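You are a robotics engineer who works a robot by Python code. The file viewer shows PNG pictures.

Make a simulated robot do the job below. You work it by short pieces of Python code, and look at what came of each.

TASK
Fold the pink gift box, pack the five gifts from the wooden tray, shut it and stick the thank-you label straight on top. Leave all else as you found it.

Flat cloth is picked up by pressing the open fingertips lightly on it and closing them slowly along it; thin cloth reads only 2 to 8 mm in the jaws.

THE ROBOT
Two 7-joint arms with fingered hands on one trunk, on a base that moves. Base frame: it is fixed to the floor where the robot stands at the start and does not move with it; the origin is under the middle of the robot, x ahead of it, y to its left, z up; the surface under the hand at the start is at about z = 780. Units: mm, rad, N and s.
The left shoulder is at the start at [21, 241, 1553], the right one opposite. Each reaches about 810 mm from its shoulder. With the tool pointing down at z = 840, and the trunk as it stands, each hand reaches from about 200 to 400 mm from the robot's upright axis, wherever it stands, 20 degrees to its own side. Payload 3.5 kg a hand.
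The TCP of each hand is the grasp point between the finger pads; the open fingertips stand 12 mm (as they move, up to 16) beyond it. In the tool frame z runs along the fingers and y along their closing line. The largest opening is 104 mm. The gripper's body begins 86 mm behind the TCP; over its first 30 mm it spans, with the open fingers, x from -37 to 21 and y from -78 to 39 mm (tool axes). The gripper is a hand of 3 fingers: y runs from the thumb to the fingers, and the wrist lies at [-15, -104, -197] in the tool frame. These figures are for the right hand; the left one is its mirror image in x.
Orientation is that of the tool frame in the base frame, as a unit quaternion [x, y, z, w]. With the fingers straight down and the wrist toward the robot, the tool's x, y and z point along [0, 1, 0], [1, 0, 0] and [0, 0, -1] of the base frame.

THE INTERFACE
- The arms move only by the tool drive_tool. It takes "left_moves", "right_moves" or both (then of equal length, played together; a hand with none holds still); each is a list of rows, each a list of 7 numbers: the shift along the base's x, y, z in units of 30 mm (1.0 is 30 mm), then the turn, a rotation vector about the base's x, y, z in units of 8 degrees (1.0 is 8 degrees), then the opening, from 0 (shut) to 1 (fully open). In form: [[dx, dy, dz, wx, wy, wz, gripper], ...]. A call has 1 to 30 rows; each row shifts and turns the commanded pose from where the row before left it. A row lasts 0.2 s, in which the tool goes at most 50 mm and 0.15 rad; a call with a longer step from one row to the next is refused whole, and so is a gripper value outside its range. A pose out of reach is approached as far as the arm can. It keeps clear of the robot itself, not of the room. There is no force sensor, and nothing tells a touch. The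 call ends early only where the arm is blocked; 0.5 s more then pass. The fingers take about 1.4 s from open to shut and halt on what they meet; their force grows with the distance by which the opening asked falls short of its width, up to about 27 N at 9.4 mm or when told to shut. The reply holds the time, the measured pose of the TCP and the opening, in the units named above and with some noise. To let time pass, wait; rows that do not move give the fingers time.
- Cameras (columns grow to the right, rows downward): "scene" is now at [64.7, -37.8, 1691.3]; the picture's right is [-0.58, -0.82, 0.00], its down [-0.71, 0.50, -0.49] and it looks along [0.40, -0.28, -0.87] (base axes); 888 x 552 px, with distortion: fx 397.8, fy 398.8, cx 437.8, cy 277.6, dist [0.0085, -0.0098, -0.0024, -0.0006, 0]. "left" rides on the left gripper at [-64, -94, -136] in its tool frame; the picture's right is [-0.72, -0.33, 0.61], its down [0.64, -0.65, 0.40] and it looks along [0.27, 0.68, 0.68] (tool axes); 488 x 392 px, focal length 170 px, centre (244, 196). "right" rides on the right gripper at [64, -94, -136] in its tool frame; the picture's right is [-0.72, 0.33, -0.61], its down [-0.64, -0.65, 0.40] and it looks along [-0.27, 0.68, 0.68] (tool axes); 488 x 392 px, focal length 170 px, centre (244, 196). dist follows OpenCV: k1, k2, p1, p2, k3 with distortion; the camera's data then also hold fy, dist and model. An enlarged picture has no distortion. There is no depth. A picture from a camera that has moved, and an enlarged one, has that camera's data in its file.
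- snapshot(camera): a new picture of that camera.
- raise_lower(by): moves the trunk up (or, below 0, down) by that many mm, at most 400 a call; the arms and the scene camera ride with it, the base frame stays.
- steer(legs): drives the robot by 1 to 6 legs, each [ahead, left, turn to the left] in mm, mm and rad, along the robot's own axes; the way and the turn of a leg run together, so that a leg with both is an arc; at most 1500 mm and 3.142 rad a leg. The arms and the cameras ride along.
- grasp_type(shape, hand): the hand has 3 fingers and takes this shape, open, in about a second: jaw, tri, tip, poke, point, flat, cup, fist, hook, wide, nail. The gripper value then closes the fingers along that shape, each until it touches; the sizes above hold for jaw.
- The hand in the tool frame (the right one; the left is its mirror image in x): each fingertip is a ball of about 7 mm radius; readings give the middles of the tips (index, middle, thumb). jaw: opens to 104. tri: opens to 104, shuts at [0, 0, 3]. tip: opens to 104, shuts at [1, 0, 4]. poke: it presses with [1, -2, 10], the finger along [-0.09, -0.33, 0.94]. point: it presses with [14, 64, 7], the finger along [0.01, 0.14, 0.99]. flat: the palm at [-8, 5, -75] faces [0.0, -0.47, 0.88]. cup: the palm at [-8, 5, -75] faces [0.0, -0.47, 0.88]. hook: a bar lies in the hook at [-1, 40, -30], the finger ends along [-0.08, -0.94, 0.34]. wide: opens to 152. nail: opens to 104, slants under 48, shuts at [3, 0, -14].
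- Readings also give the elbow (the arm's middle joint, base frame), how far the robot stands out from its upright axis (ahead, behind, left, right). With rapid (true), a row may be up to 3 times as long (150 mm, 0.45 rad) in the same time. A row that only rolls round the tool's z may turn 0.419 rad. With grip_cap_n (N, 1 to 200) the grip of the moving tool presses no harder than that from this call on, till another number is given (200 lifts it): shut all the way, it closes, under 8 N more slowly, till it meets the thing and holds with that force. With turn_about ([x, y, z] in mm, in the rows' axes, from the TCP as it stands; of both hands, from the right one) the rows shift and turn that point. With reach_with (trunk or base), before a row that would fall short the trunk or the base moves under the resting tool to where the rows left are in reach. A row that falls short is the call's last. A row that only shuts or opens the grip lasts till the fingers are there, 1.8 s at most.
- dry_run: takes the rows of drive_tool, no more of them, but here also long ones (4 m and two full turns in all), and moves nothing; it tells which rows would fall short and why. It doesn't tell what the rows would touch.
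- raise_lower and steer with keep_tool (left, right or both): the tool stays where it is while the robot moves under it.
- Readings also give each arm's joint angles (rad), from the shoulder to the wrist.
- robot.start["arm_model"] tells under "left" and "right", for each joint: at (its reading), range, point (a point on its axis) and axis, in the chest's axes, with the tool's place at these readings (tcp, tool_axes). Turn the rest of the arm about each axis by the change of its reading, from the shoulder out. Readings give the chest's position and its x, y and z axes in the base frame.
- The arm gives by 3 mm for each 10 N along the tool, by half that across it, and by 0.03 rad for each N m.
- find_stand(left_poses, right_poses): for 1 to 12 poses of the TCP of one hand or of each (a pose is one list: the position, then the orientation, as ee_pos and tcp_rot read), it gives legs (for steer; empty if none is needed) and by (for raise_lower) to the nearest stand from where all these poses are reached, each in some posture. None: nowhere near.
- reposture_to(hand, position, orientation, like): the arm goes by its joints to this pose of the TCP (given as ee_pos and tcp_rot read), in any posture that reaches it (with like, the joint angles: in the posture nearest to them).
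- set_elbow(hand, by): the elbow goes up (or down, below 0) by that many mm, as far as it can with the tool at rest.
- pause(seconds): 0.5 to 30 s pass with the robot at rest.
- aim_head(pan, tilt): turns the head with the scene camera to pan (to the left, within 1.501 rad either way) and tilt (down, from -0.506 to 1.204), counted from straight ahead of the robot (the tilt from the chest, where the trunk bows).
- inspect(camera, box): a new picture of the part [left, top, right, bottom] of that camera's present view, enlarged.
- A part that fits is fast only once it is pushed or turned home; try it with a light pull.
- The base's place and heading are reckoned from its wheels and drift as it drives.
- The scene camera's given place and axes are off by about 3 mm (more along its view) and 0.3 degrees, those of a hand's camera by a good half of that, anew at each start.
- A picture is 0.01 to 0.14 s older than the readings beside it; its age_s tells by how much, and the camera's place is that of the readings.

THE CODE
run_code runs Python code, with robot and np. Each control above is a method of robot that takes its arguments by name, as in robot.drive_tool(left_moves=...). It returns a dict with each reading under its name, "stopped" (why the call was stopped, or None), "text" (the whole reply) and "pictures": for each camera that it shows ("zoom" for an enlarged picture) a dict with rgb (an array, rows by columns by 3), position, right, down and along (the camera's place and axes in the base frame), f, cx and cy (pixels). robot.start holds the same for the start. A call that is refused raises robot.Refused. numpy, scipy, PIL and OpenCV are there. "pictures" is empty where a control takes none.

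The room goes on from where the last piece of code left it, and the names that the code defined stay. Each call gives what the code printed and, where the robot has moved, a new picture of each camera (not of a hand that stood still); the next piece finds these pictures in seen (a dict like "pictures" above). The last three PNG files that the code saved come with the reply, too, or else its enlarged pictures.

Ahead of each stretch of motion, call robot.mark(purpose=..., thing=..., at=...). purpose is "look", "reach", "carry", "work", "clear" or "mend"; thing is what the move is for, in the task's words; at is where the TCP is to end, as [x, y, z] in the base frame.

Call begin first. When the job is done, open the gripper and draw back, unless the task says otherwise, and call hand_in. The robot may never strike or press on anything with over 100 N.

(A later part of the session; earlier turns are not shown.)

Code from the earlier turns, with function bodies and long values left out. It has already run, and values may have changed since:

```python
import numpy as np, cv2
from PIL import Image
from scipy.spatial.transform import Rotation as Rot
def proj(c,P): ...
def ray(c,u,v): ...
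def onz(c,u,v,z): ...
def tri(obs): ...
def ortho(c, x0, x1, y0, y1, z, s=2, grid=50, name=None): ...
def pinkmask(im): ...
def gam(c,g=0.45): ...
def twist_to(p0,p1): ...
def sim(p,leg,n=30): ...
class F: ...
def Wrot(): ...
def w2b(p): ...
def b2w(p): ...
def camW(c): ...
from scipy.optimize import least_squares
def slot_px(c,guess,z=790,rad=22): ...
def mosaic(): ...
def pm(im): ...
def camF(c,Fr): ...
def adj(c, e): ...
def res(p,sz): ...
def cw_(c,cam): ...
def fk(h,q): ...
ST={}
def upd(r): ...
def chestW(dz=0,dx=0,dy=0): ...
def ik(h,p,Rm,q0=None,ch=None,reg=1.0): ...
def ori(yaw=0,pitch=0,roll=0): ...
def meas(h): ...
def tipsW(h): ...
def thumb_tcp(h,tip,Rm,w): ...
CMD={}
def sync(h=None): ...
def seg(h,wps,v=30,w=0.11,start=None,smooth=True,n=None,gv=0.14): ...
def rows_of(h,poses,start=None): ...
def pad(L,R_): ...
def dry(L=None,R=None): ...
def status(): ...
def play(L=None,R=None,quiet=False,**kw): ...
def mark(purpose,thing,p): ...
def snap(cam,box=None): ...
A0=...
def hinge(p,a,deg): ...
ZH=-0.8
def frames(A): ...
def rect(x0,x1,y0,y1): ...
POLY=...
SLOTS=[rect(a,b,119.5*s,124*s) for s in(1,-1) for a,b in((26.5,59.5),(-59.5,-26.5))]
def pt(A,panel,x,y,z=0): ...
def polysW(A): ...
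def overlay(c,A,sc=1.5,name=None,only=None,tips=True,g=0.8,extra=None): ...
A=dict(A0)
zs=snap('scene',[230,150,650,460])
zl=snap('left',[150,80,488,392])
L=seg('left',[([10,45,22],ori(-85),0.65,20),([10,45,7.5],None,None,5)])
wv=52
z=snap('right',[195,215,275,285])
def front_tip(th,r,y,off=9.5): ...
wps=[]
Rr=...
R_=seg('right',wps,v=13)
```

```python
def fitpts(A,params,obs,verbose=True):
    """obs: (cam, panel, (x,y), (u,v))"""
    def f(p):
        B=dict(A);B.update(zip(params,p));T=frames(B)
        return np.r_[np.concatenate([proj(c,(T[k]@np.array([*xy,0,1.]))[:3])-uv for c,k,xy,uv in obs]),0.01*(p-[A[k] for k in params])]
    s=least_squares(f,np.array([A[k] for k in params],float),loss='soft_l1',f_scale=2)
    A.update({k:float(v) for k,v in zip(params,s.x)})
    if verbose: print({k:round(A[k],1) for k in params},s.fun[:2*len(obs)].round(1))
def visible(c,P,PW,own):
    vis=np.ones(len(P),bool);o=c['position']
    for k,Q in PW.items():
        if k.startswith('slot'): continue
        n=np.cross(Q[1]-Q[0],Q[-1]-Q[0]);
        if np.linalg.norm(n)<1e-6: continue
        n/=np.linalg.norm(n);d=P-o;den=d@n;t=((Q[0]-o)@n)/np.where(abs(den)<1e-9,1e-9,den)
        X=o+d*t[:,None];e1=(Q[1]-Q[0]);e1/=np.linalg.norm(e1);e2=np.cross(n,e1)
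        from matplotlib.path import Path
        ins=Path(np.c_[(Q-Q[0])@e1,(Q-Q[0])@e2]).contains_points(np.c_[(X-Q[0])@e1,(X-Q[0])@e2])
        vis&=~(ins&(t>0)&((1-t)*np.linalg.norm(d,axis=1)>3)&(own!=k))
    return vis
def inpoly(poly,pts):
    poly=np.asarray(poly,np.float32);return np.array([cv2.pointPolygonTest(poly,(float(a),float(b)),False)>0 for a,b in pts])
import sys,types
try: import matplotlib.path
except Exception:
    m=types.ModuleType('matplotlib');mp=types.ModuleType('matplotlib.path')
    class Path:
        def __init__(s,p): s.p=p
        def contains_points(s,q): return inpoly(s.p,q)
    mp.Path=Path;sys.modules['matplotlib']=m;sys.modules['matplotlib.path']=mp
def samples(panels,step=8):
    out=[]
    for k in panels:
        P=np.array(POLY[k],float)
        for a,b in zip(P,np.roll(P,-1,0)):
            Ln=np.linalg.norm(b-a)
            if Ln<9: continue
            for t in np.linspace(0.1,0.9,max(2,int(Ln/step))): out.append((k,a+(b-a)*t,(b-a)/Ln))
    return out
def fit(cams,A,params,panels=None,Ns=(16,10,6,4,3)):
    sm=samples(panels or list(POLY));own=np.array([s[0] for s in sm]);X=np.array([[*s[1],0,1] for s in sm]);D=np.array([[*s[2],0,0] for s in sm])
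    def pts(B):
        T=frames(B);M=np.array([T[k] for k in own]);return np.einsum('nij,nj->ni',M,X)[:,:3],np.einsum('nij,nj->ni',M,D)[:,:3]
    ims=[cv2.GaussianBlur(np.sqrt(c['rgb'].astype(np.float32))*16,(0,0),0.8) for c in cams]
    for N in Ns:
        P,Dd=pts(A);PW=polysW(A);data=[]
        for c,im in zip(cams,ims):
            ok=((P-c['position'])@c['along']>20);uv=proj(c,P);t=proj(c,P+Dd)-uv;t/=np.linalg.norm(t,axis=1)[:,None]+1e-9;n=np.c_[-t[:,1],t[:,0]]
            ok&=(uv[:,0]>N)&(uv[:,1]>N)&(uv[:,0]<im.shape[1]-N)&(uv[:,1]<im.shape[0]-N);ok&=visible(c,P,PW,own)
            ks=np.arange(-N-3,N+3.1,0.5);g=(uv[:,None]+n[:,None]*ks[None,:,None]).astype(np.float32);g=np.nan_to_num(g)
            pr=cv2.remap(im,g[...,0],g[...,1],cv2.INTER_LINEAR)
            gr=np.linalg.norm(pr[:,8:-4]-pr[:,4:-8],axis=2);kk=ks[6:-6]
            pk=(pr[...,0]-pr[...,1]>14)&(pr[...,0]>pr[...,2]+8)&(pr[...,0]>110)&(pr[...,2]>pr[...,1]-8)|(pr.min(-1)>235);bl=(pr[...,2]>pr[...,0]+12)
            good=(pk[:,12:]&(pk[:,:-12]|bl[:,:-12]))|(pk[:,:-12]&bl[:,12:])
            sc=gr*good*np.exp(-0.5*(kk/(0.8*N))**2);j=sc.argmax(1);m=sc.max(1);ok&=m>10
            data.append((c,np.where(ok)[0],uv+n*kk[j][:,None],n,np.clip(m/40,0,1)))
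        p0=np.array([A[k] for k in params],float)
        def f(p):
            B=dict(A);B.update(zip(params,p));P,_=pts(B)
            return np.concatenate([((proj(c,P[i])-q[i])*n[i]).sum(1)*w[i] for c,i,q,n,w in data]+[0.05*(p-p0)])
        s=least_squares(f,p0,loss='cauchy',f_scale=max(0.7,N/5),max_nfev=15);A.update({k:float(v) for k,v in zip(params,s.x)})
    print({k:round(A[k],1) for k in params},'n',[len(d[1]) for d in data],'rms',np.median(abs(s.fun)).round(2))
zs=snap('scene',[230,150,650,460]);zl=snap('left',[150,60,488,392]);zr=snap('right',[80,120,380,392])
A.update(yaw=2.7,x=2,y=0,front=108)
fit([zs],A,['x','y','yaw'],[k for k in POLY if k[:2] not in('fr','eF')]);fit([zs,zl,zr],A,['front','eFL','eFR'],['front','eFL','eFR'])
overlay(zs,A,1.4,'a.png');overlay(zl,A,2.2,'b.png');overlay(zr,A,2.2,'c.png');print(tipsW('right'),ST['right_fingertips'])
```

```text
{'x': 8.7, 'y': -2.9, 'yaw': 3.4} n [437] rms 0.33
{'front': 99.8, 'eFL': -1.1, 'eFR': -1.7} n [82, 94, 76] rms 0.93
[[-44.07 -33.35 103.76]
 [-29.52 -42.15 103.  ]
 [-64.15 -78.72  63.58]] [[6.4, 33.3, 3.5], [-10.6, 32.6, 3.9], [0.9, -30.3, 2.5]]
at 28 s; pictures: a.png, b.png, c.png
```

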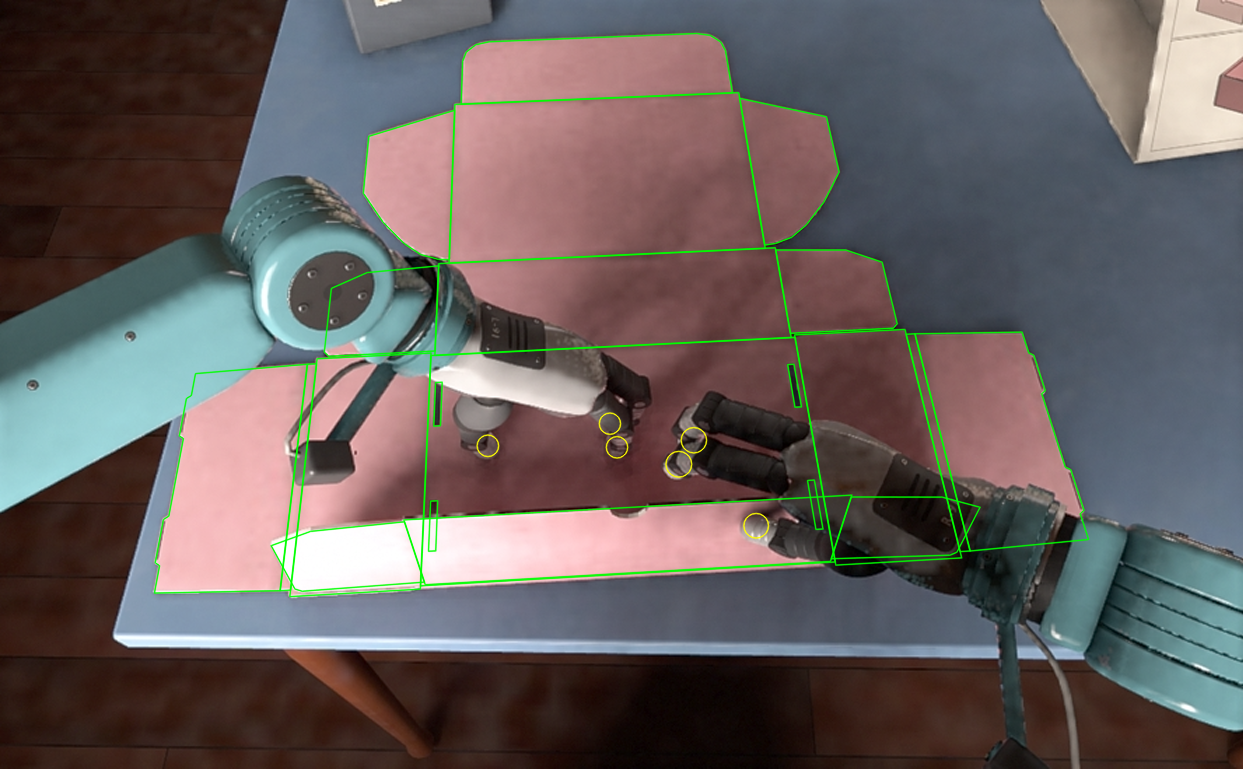

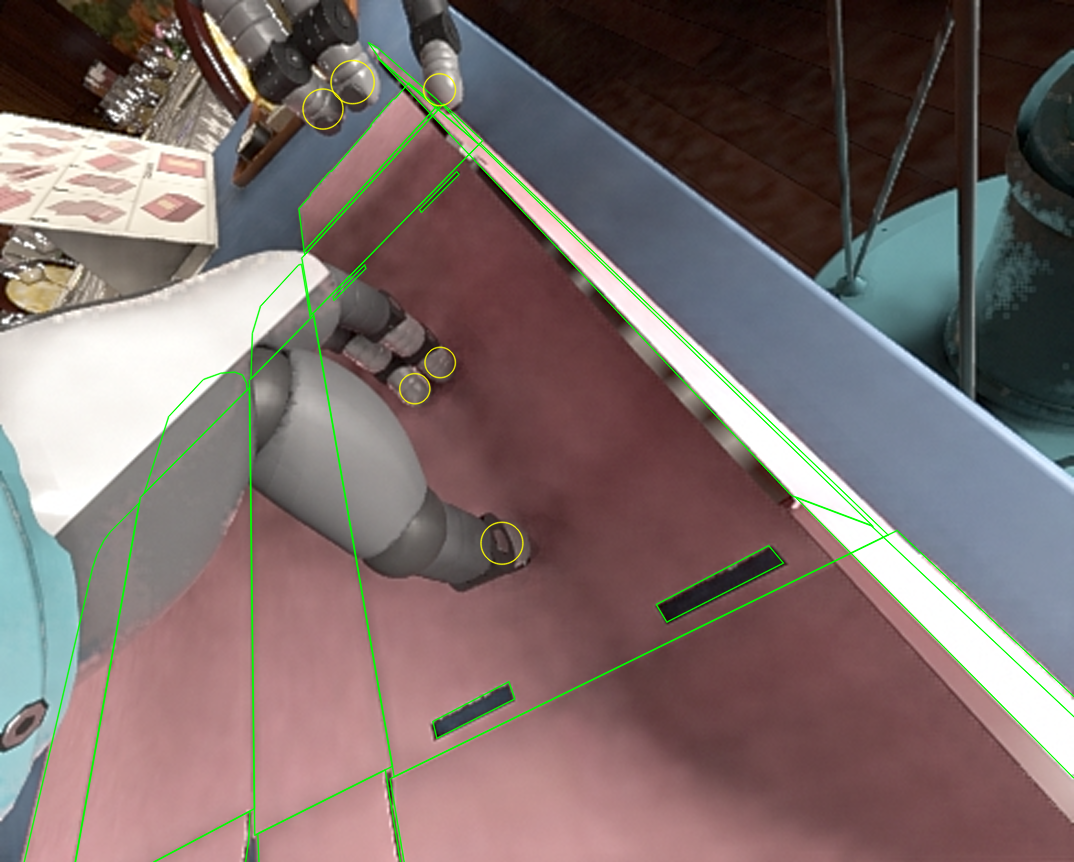

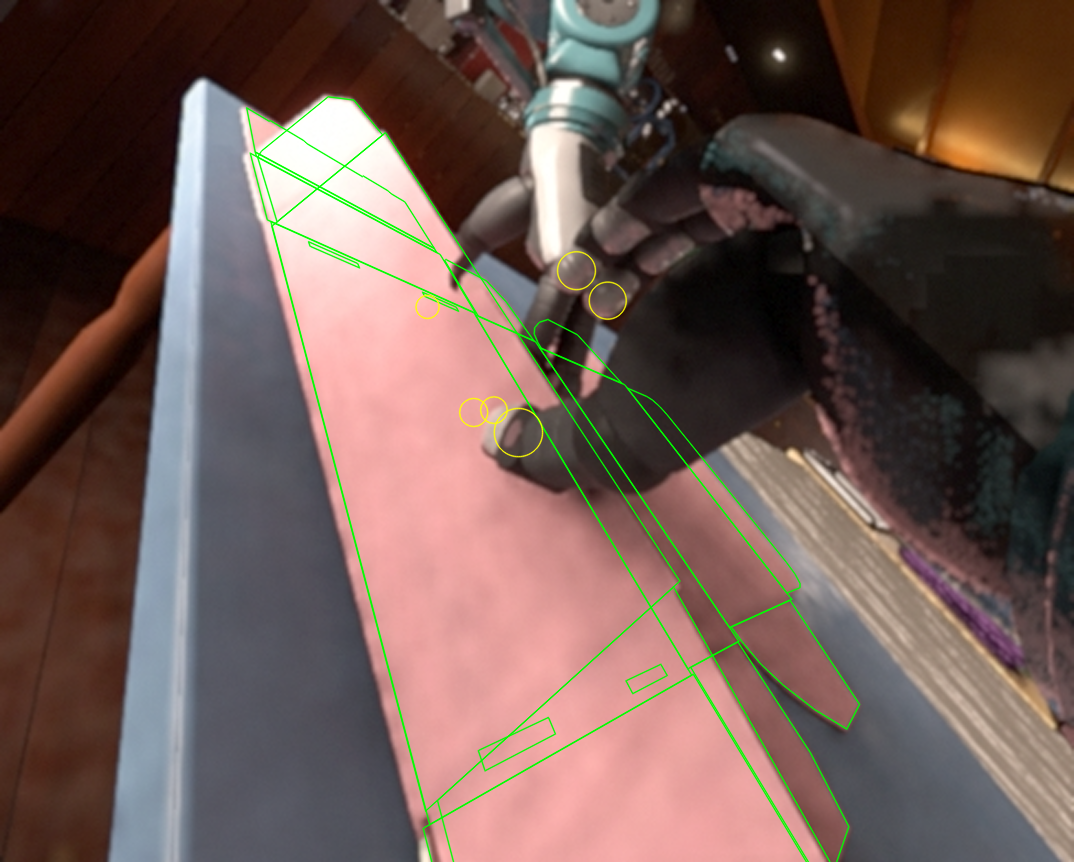

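```python
def bx(p,A_=None):
    B=frames(A_ or A)['base'];return (B@np.array([*p,1.]))[:3]
def bo(yaw=0,pitch=0,roll=0): return ori(yaw+A['yaw'],pitch,roll)
p0=CMD['right'][0];Rr=bo(62,36);wv=62
tgt=thumb_tcp('right',bx([130,-222,40]),Rr,wv)
mark("reach","pink gift box",tgt)
R_=seg('right',[(p0+[-14,-10,12],None,0.6,15),(p0+[-14,-40,50],None,0.6),(thumb_tcp('right',bx([30,-200,105]),Rr,wv),Rr,0.6),(tgt,Rr,0.6)],v=35)
dry(None,R_);r=play(None,R_)
zs=snap('scene',[230,150,650,460]);zl=snap('left',[150,60,488,392]);zr=snap('right',[30,120,380,392])
```

```text
DRY 11 every row is in reach
right fingertips at the last pose, as now bent (base frame): [[755.0, -462.0, 863.0], [766.0, -449.0, 863.0], [800.0, -490.0, 826.0]]
["right joints allow a turn about the tool's z of: [4.189, -0.698]"]
left at [11.1 42.5 13.1] err [ 1.1 -2.5  5.6] rot [-0.1 -0.3  0.2] w 66.5 q [ 0.68  0.5  -1.07  1.67  1.11 -1.   -0.64]
right at [ 166.2 -189.8   64.6] err [ 2.  -0.2  0.5] rot [ 0.2 -0.2  0.2] w 61.3 q [ 1.    0.74 -1.46  1.01 -0.12  0.8   1.08]
at 30 s; pictures: scene, right, 057_zoom.png, 058_zoom.png, 059_zoom.png
```

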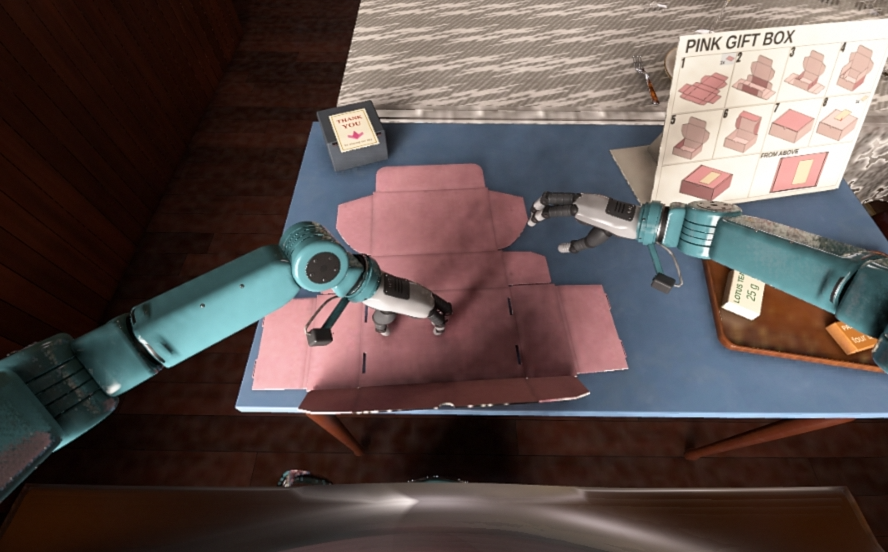

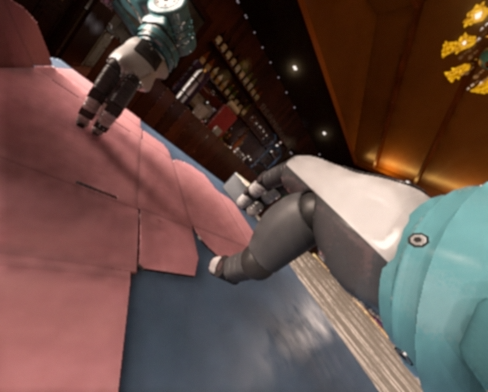

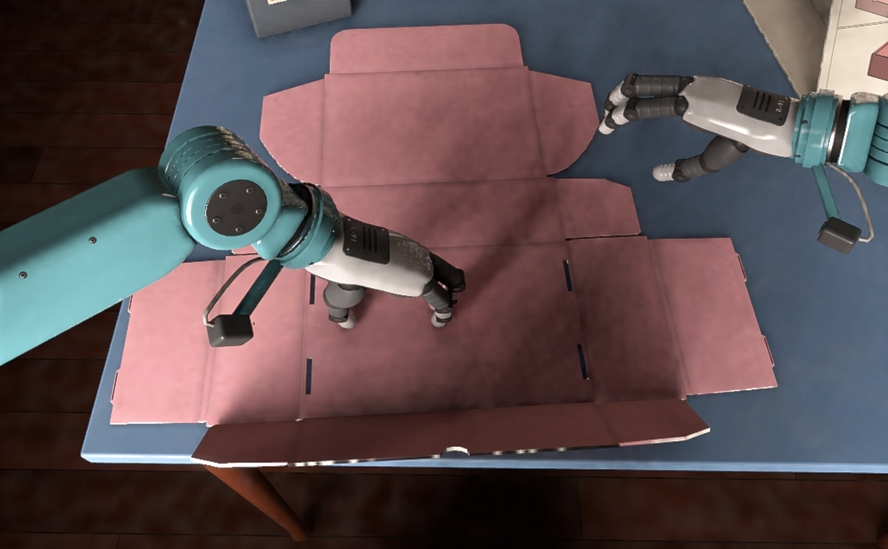

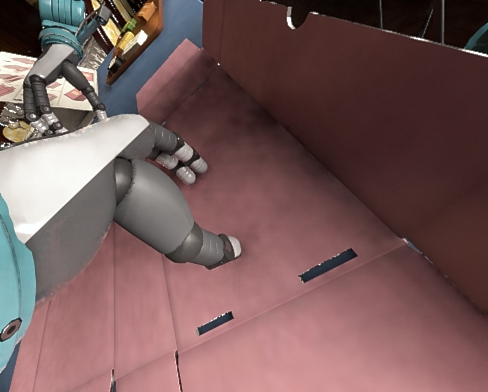

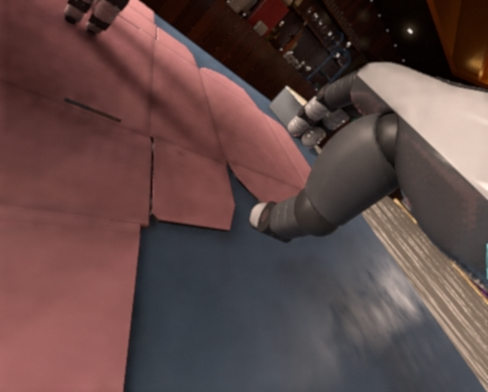

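```python
A['front']=55
fit([zs,zl],A,['front','eFL','eFR'],['front','eFL','eFR'],Ns=(25,16,10,6,4))
a=overlay(zs,A,1.4,'a.png')
z1=snap('scene',[520,180,640,270]);overlay(z1,None,1.4,'b.png',g=0.6)
z2=snap('right',[125,225,260,315]);overlay(z2,A,2.6,'c.png',g=0.6);print(z2['position'],tipsW('right'))
```

```text
{'front': 46.5, 'eFL': 2.0, 'eFR': -0.5} n [95, 32] rms 0.44
[  42.03 -305.85  119.5 ] [[ 173.84 -156.55   83.55]
 [ 189.81 -164.66   83.01]
 [ 153.67 -216.92   38.85]]
at 30 s; pictures: a.png, b.png, c.png
```

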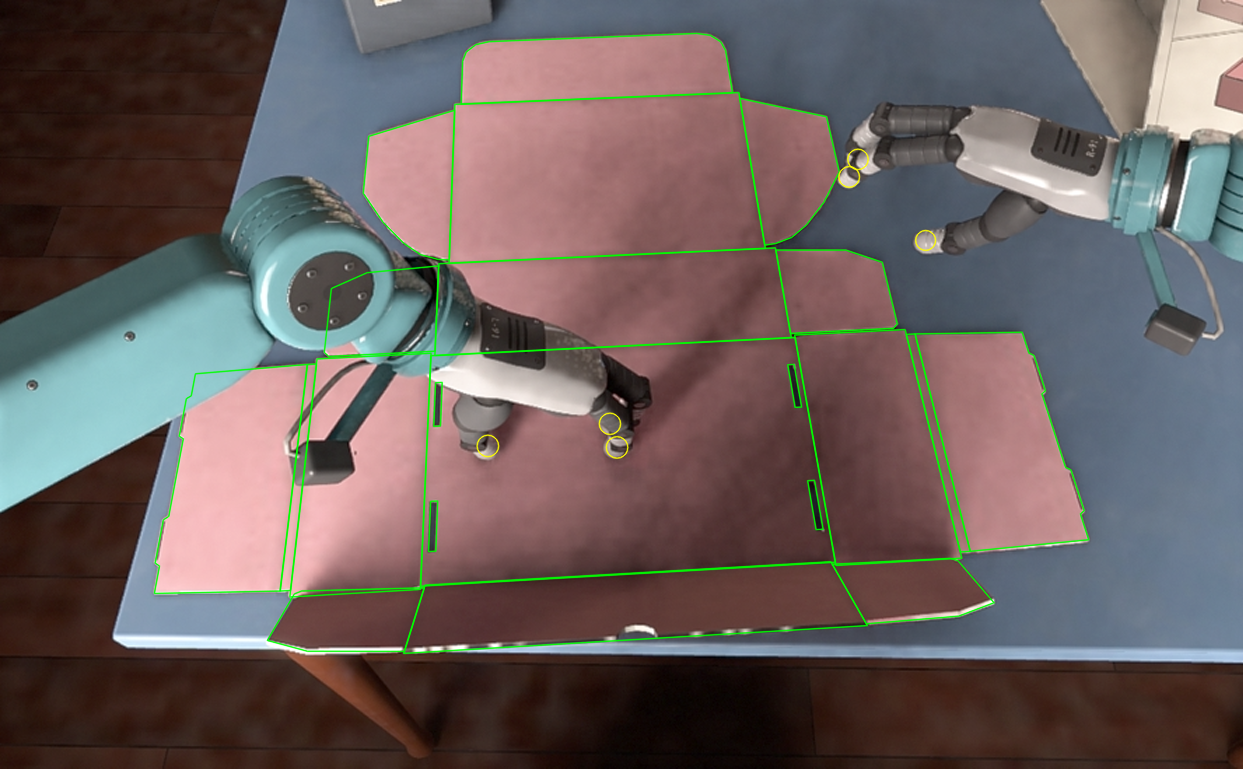

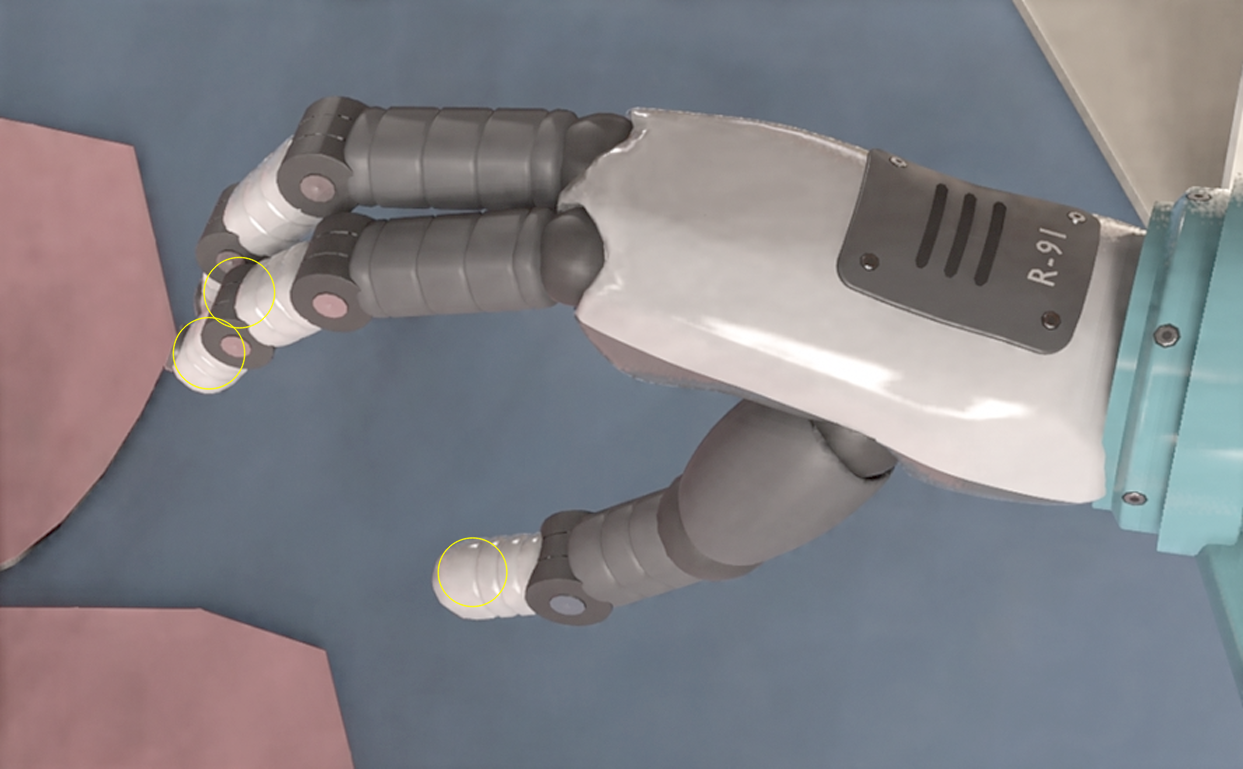

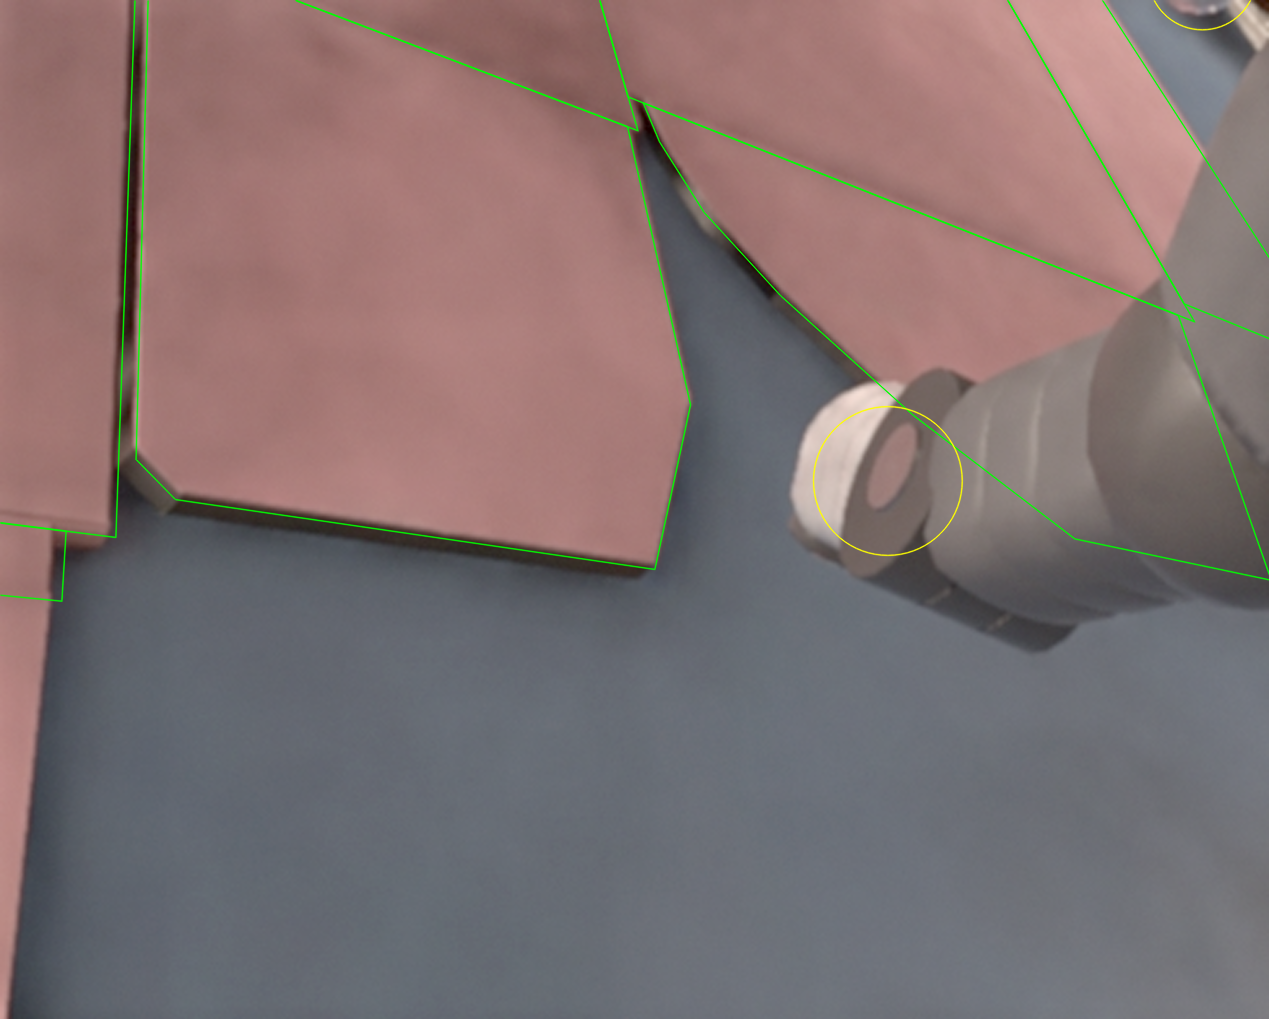

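```python
def T2(c,u,v,sc): return (c,(u+.5)/sc-.5,(v+.5)/sc-.5)
def totool(h,P): p,Rm=meas(h);return (np.array(P)-p)@Rm
P,e=tri([T2(z1,568,604,1.4),T2(z2,890,465,2.6)]);print('pin',P,totool('right',P),e)
P,e=tri([T2(z1,434,590,1.4),T2(z2,789,524,2.6)]);print('nail',P,totool('right',P),e)
print(ST['right_fingertips'])
z3=snap('left',[165,105,245,169]);overlay(z3,None,2.6,'a.png',g=0.6)
z4=snap('scene',[545,222,605,260]);overlay(z4,None,1.4,'b.png',g=0.6)
z5=snap('right',[195,240,255,290]);overlay(z5,None,2.4,'c.png',g=0.6)
```

```text
pin [ 136.47 -229.61   51.88] [ 10.71 -46.62 -18.46] [array([ 0.1, -0.5]), array([-0.4,  0. ])]
nail [ 155.82 -212.08   26.78] [  0.37 -42.17  15.96] [array([-1.8,  5.6]), array([ 6.9, -0.3])]
[[6.7, 38.2, 4.5], [-11.2, 37.2, 4.5], [0.3, -39.3, 3.1]]
at 30 s; pictures: a.png, b.png, c.png
```

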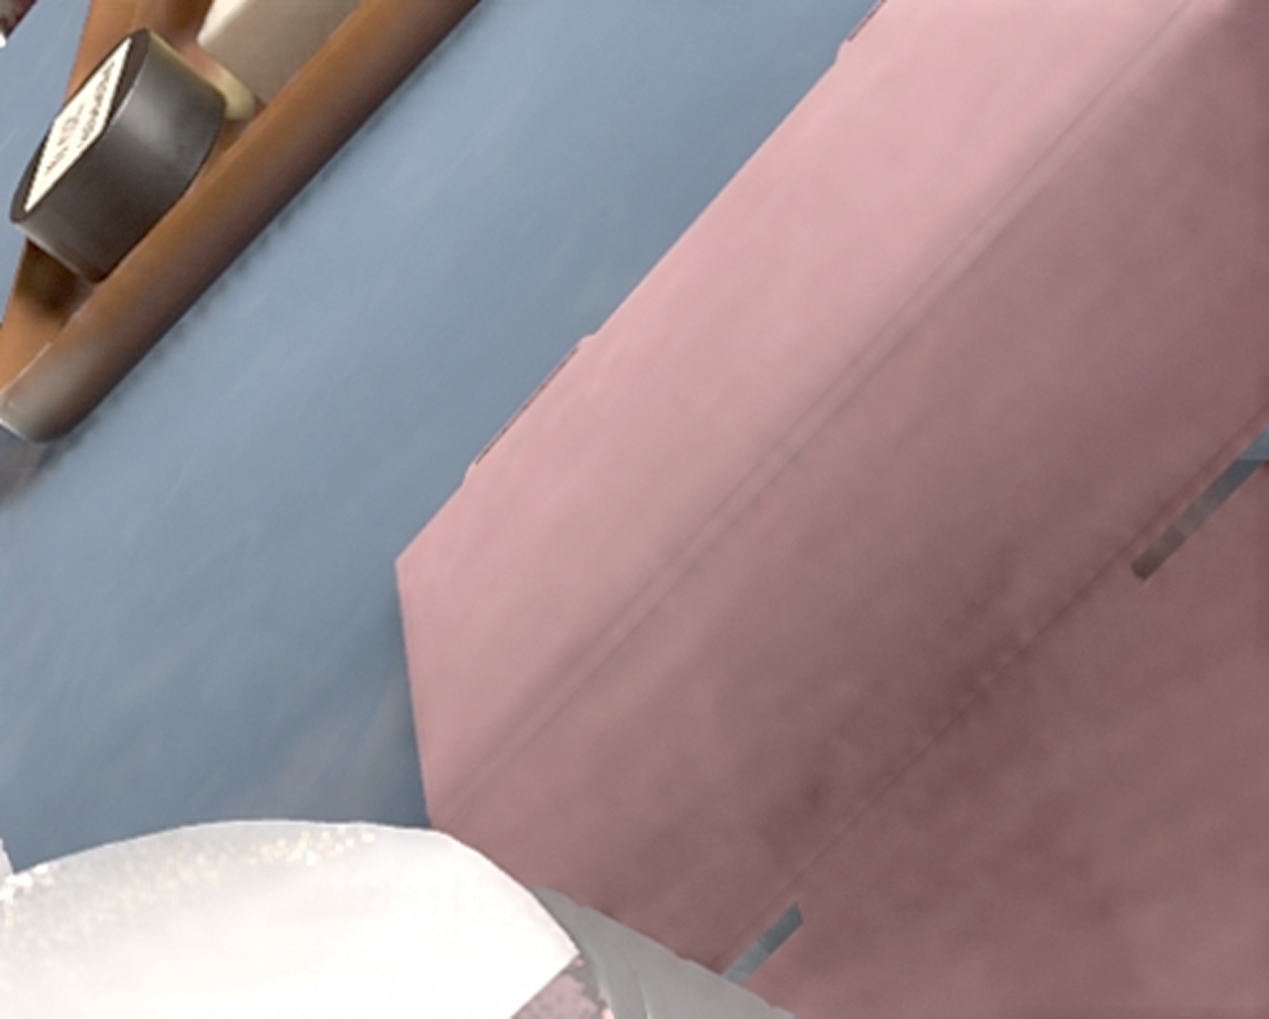

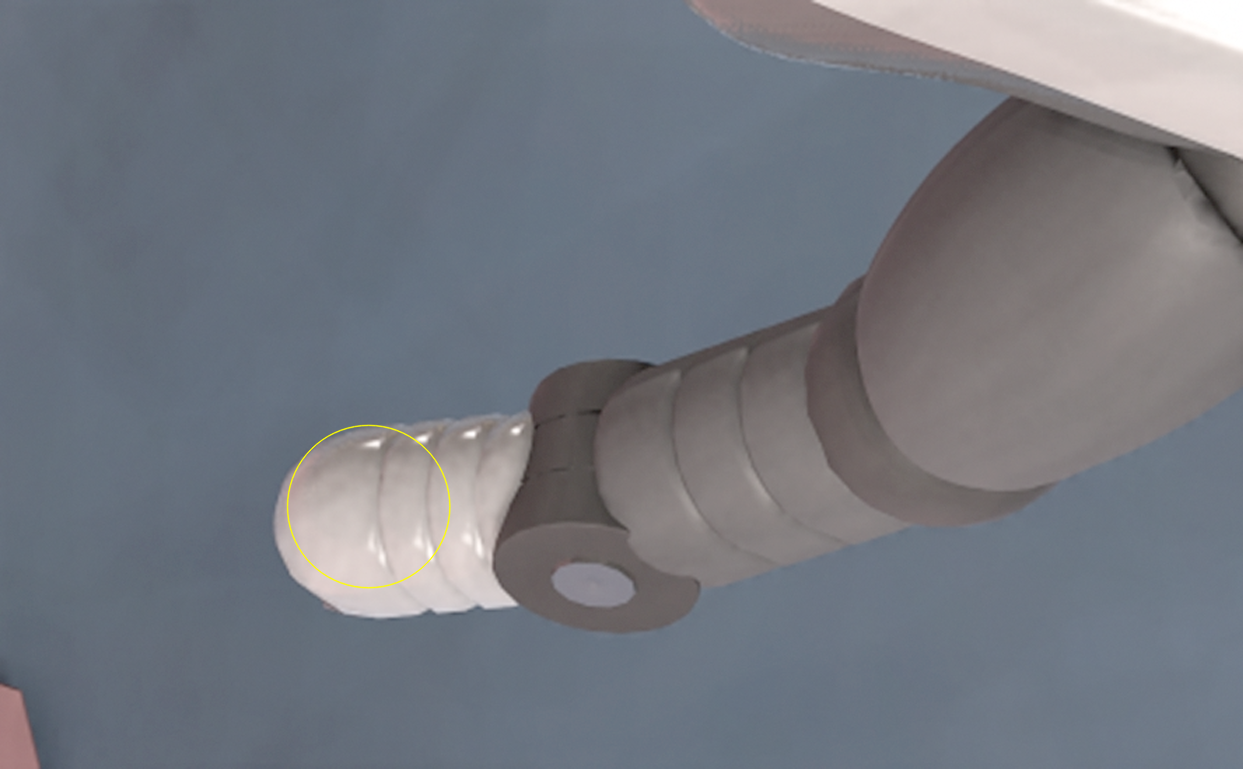

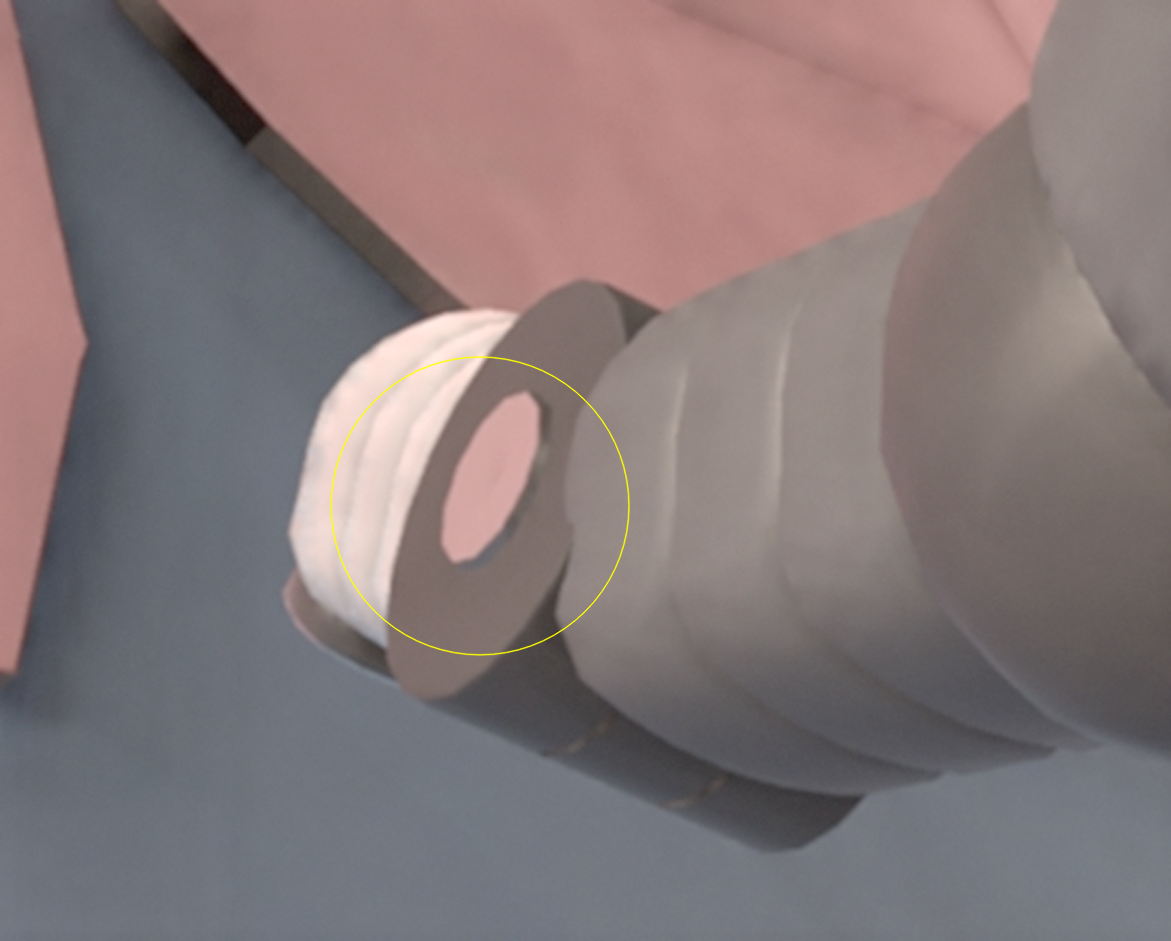

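```python
wv=46;g=wv/104
def fw(th,r_=67,y=-75,off=9.3,pi=None):
    Rr=bo(57,np.interp(th,[45,90,150],[50,42,25]) if pi is None else pi)
    return (thumb_tcp('right',bx(front_tip(th,r_,y,off)),Rr,wv),Rr,g)
Rr=bo(60,40)
wps=[(thumb_tcp('right',bx([30,-205,105]),Rr,wv),Rr,g),(thumb_tcp('right',bx([-125,-150,105]),bo(58,46),wv),bo(58,46),g),(thumb_tcp('right',bx([-165,-95,62]),bo(57,50),wv),bo(57,50),g,25),
     (thumb_tcp('right',bx([-158,-80,36]),bo(57,50),wv),bo(57,50),g,18)]
mark("reach","pink gift box",wps[-1][0])
R_=seg('right',wps,v=40);L=seg('left',[(CMD['left'][0]+[0,0,-3],)],n=4)
dry(L,R_);play(L,R_,quiet=True)
wps=[fw(46,off=12),fw(60),fw(75),fw(88),fw(97)]
mark("work","pink gift box",wps[-1][0])
play(None,seg('right',wps,v=13))
def look(params,panels=None,cams=('scene','left'),pose=True,Ns=(16,10,6,4,3),show=True,box=[230,150,650,460]):
    global zs,zl,zr
    zs=snap('scene',box);zl=snap('left');zr=snap('right');cs=[dict(scene=zs,left=zl,right=zr)[k] for k in cams]
    if pose: fit([zs],A,['x','y','yaw'],pose if isinstance(pose,list) else ['base','oL','oR','iL','iR','back','lid','tuck','dL','dR','eBR'])
    if params: fit(cs,A,params,panels,Ns=Ns)
    if show: overlay(zs,A,1.3,'a.png')
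A['front']=97;look(['front'],['front','eFL','eFR'],cams=('scene',));print(tipsW('right'))
```

```text
DRY 12 every row is in reach
left fingertips at the last pose, as now bent (base frame): [[560.0, -586.0, 781.0], [560.0, -569.0, 782.0], [479.0, -568.0, 782.0]]
right fingertips at the last pose, as now bent (base frame): [[582.0, -729.0, 869.0], [594.0, -717.0, 870.0], [624.0, -758.0, 811.0]]
["left joints allow a turn about the tool's z of: [2.618, -1.92]", "right joints allow a turn about the tool's z of: [1.047, -1.92]"]
["right joints allow a turn about the tool's z of: [1.047, -4.014]"]
left at [12.7 41.8 13.5] err [ 2.7 -3.2  9. ] rot [-0.4 -0.3  0. ] w 66.0 q [ 0.69  0.5  -1.07  1.66  1.11 -1.   -0.65]
right at [-61.  -64.4  89.7] err [-3.  -0.7  1.1] rot [-0.2 -0.3 -0.1] w 47.3 q [ 0.2   0.96 -1.01  2.11  0.57  0.03 -0.02]
{'x': 8.6, 'y': -3.0, 'yaw': 3.4} n [403] rms 0.31
{'front': 92.0} n [73] rms 0.5
[[-54.17 -39.16 105.13]
 [-39.52 -47.37 105.86]
 [-73.35 -84.52  66.06]]
at 35 s; pictures: scene, right, a.png
```

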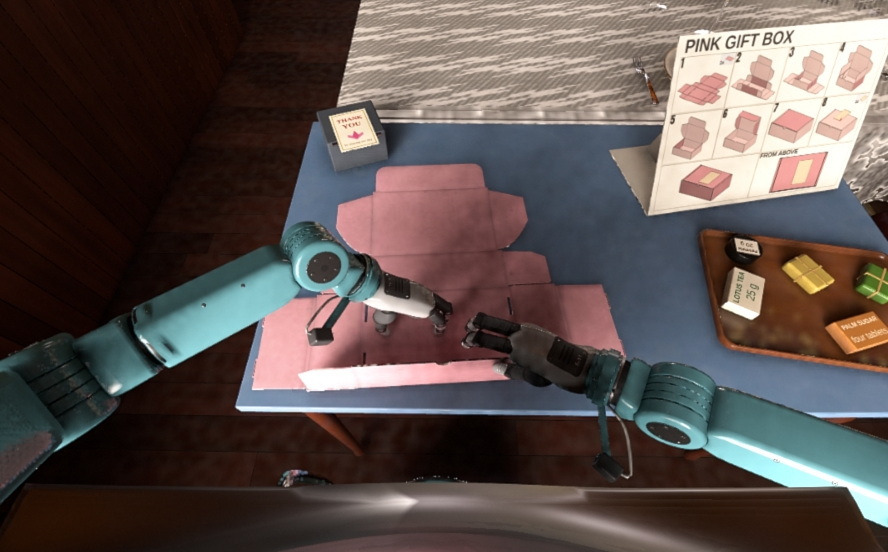

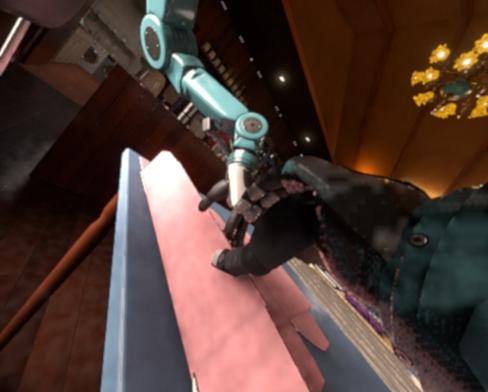

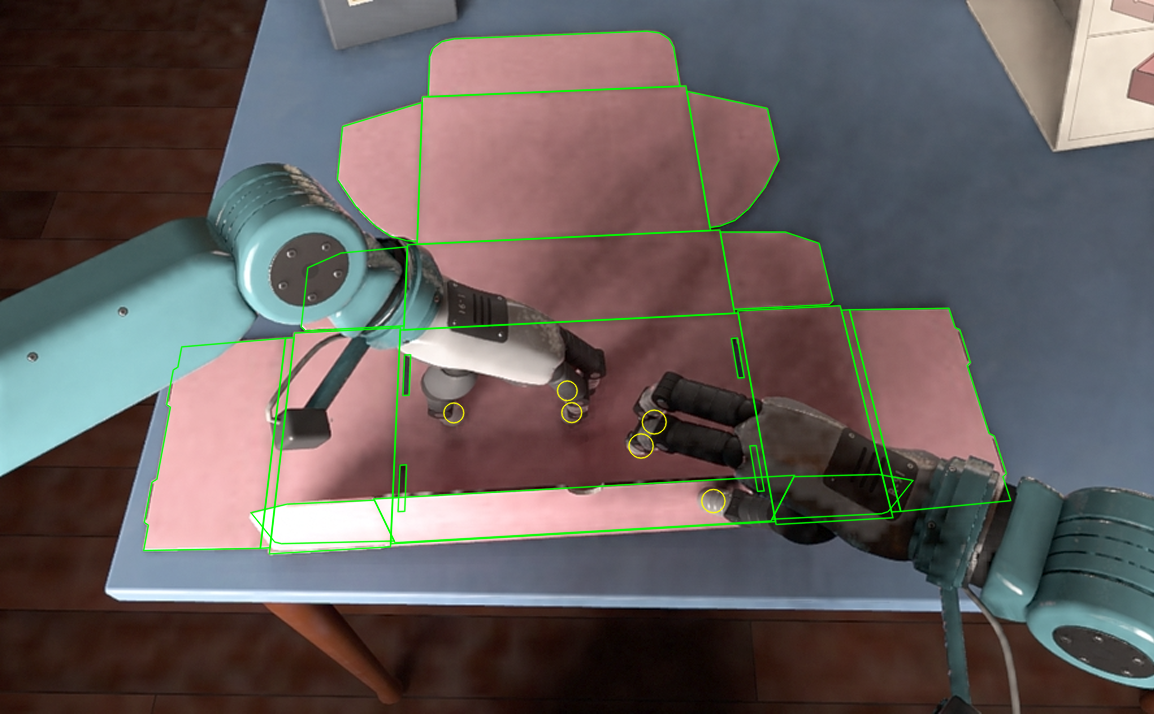

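```python
play(None,seg('right',[fw(105),fw(115)],v=9))
A['front']=106;look(['front'],['front','eFL','eFR'],cams=('scene',));print(tipsW('right'),ST['right_fingertips'])
```

```text
["right joints allow a turn about the tool's z of: [1.047, -4.538]"]
left at [12.7 41.8 13.5] err [ 2.7 -3.2  9. ] rot [-0.4 -0.3  0.1] w 66.0 q [ 0.69  0.5  -1.07  1.66  1.11 -1.   -0.65]
right at [-37.5 -61.2  85.3] err [-1.3 -0.3  1.7] rot [-0.  -0.2  0.1] w 46.0 q [ 0.33  0.93 -1.06  2.1   0.61 -0.11  0.02]
{'x': 8.7, 'y': -2.9, 'yaw': 3.5} n [418] rms 0.34
{'front': 112.2} n [92] rms 1.63
[[-30.15 -34.87  98.47]
 [-15.43 -42.97  99.13]
 [-48.66 -81.24  67.17]] [[6.5, 29.3, 4.4], [-10.3, 29.8, 4.0], [-0.1, -29.2, 1.7]]
at 36 s; pictures: scene, right, a.png
```

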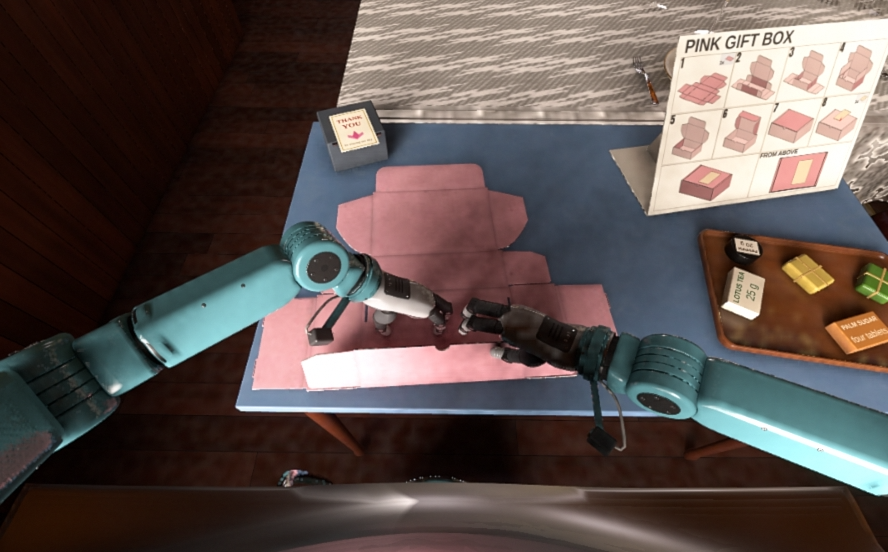

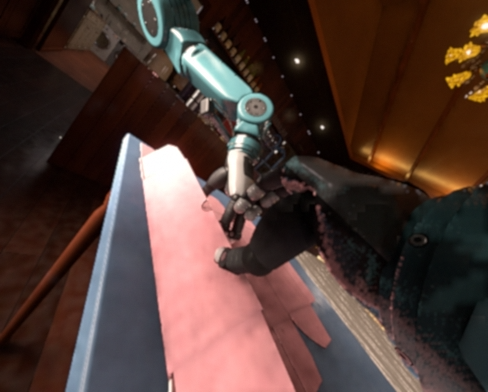

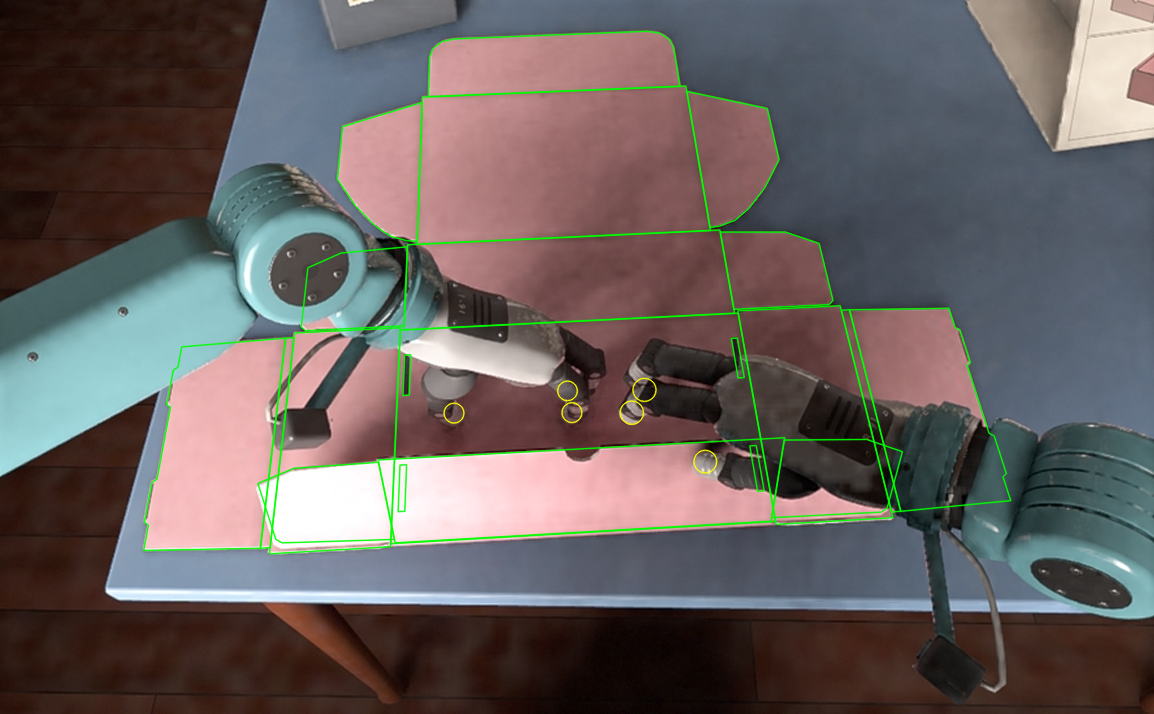

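```python
def fw(th,r_=67,y=-75,off=9.3):
    Rr=bo(np.interp(th,[115,145],[57,38]),np.interp(th,[45,90,150],[50,42,25]))
    return (thumb_tcp('right',bx(front_tip(th,r_,y,off)),Rr,wv),Rr,g)
mark("work","pink gift box",fw(148)[0])
play(None,seg('right',[fw(126),fw(137),fw(148)],v=10))
A['front']=143;look(['front'],['front','eFL','eFR'],cams=('scene',));print(tipsW('right'),ST['right_fingertips'])
overlay(zs,A,1.3,'b.png')
def fw2(th,r_=67,y=-75,off=9.3):
    Rr=bo(np.interp(th,[90,145],[52,38]),np.interp(th,[90,148],[36,25.5]))
    return (thumb_tcp('right',bx(front_tip(th,r_,y,off)),Rr,wv),Rr,g)
play(None,seg('right',[fw2(130),fw2(108),fw2(86)],v=18))
A['front']=88;look(['front'],['front','eFL','eFR'],cams=('scene',));print(tipsW('right'),ST['right_fingertips'])
```

```text
["right joints allow a turn about the tool's z of: [0.698, -5.061]"]
left at [12.2 41.9 13.5] err [ 2.2 -3.1  9. ] rot [-0.4 -0.4  0.2] w 66.1 q [ 0.68  0.5  -1.07  1.66  1.11 -1.   -0.65]
right at [  0.8 -62.9  67.2] err [-3.2 -0.9  8.9] rot [-0.3  0.3 -0.4] w 47.3 q [ 0.02  0.56 -0.65  2.13  0.25 -0.61  0.16]
{'x': 8.7, 'y': -3.0, 'yaw': 3.5} n [416] rms 0.33
{'front': 139.1} n [90] rms 0.98
[[ 17.93 -39.34  75.65]
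 [ 29.17 -51.82  76.25]
 [-20.45 -80.07  50.52]] [[6.5, 29.3, 4.4], [-10.3, 29.8, 4.0], [1.0, -31.8, 3.5]]
["right joints allow a turn about the tool's z of: [0.873, -3.84]"]
left at [12.6 41.8 13.5] err [ 2.6 -3.2  9. ] rot [-0.4 -0.3  0.2] w 66.1 q [ 0.69  0.5  -1.07  1.66  1.11 -1.   -0.65]
right at [-68.7 -68.8  85.3] err [-0.5 -4.3 -0.3] rot [-0.5 -0.2 -0.3] w 47.3 q [-0.03  0.87 -0.79  2.2   0.39 -0.16  0.06]
{'x': 9.0, 'y': -3.3, 'yaw': 3.5} n [428] rms 0.22
{'front': 82.9} n [68] rms 0.5
[[-59.06 -43.35  98.77]
 [-45.18 -52.8   99.51]
 [-81.51 -89.01  64.3 ]] [[6.5, 29.3, 4.4], [-10.3, 29.8, 4.0], [-0.9, -31.7, 3.1]]
at 39 s; pictures: scene, right, b.png, a.png
```

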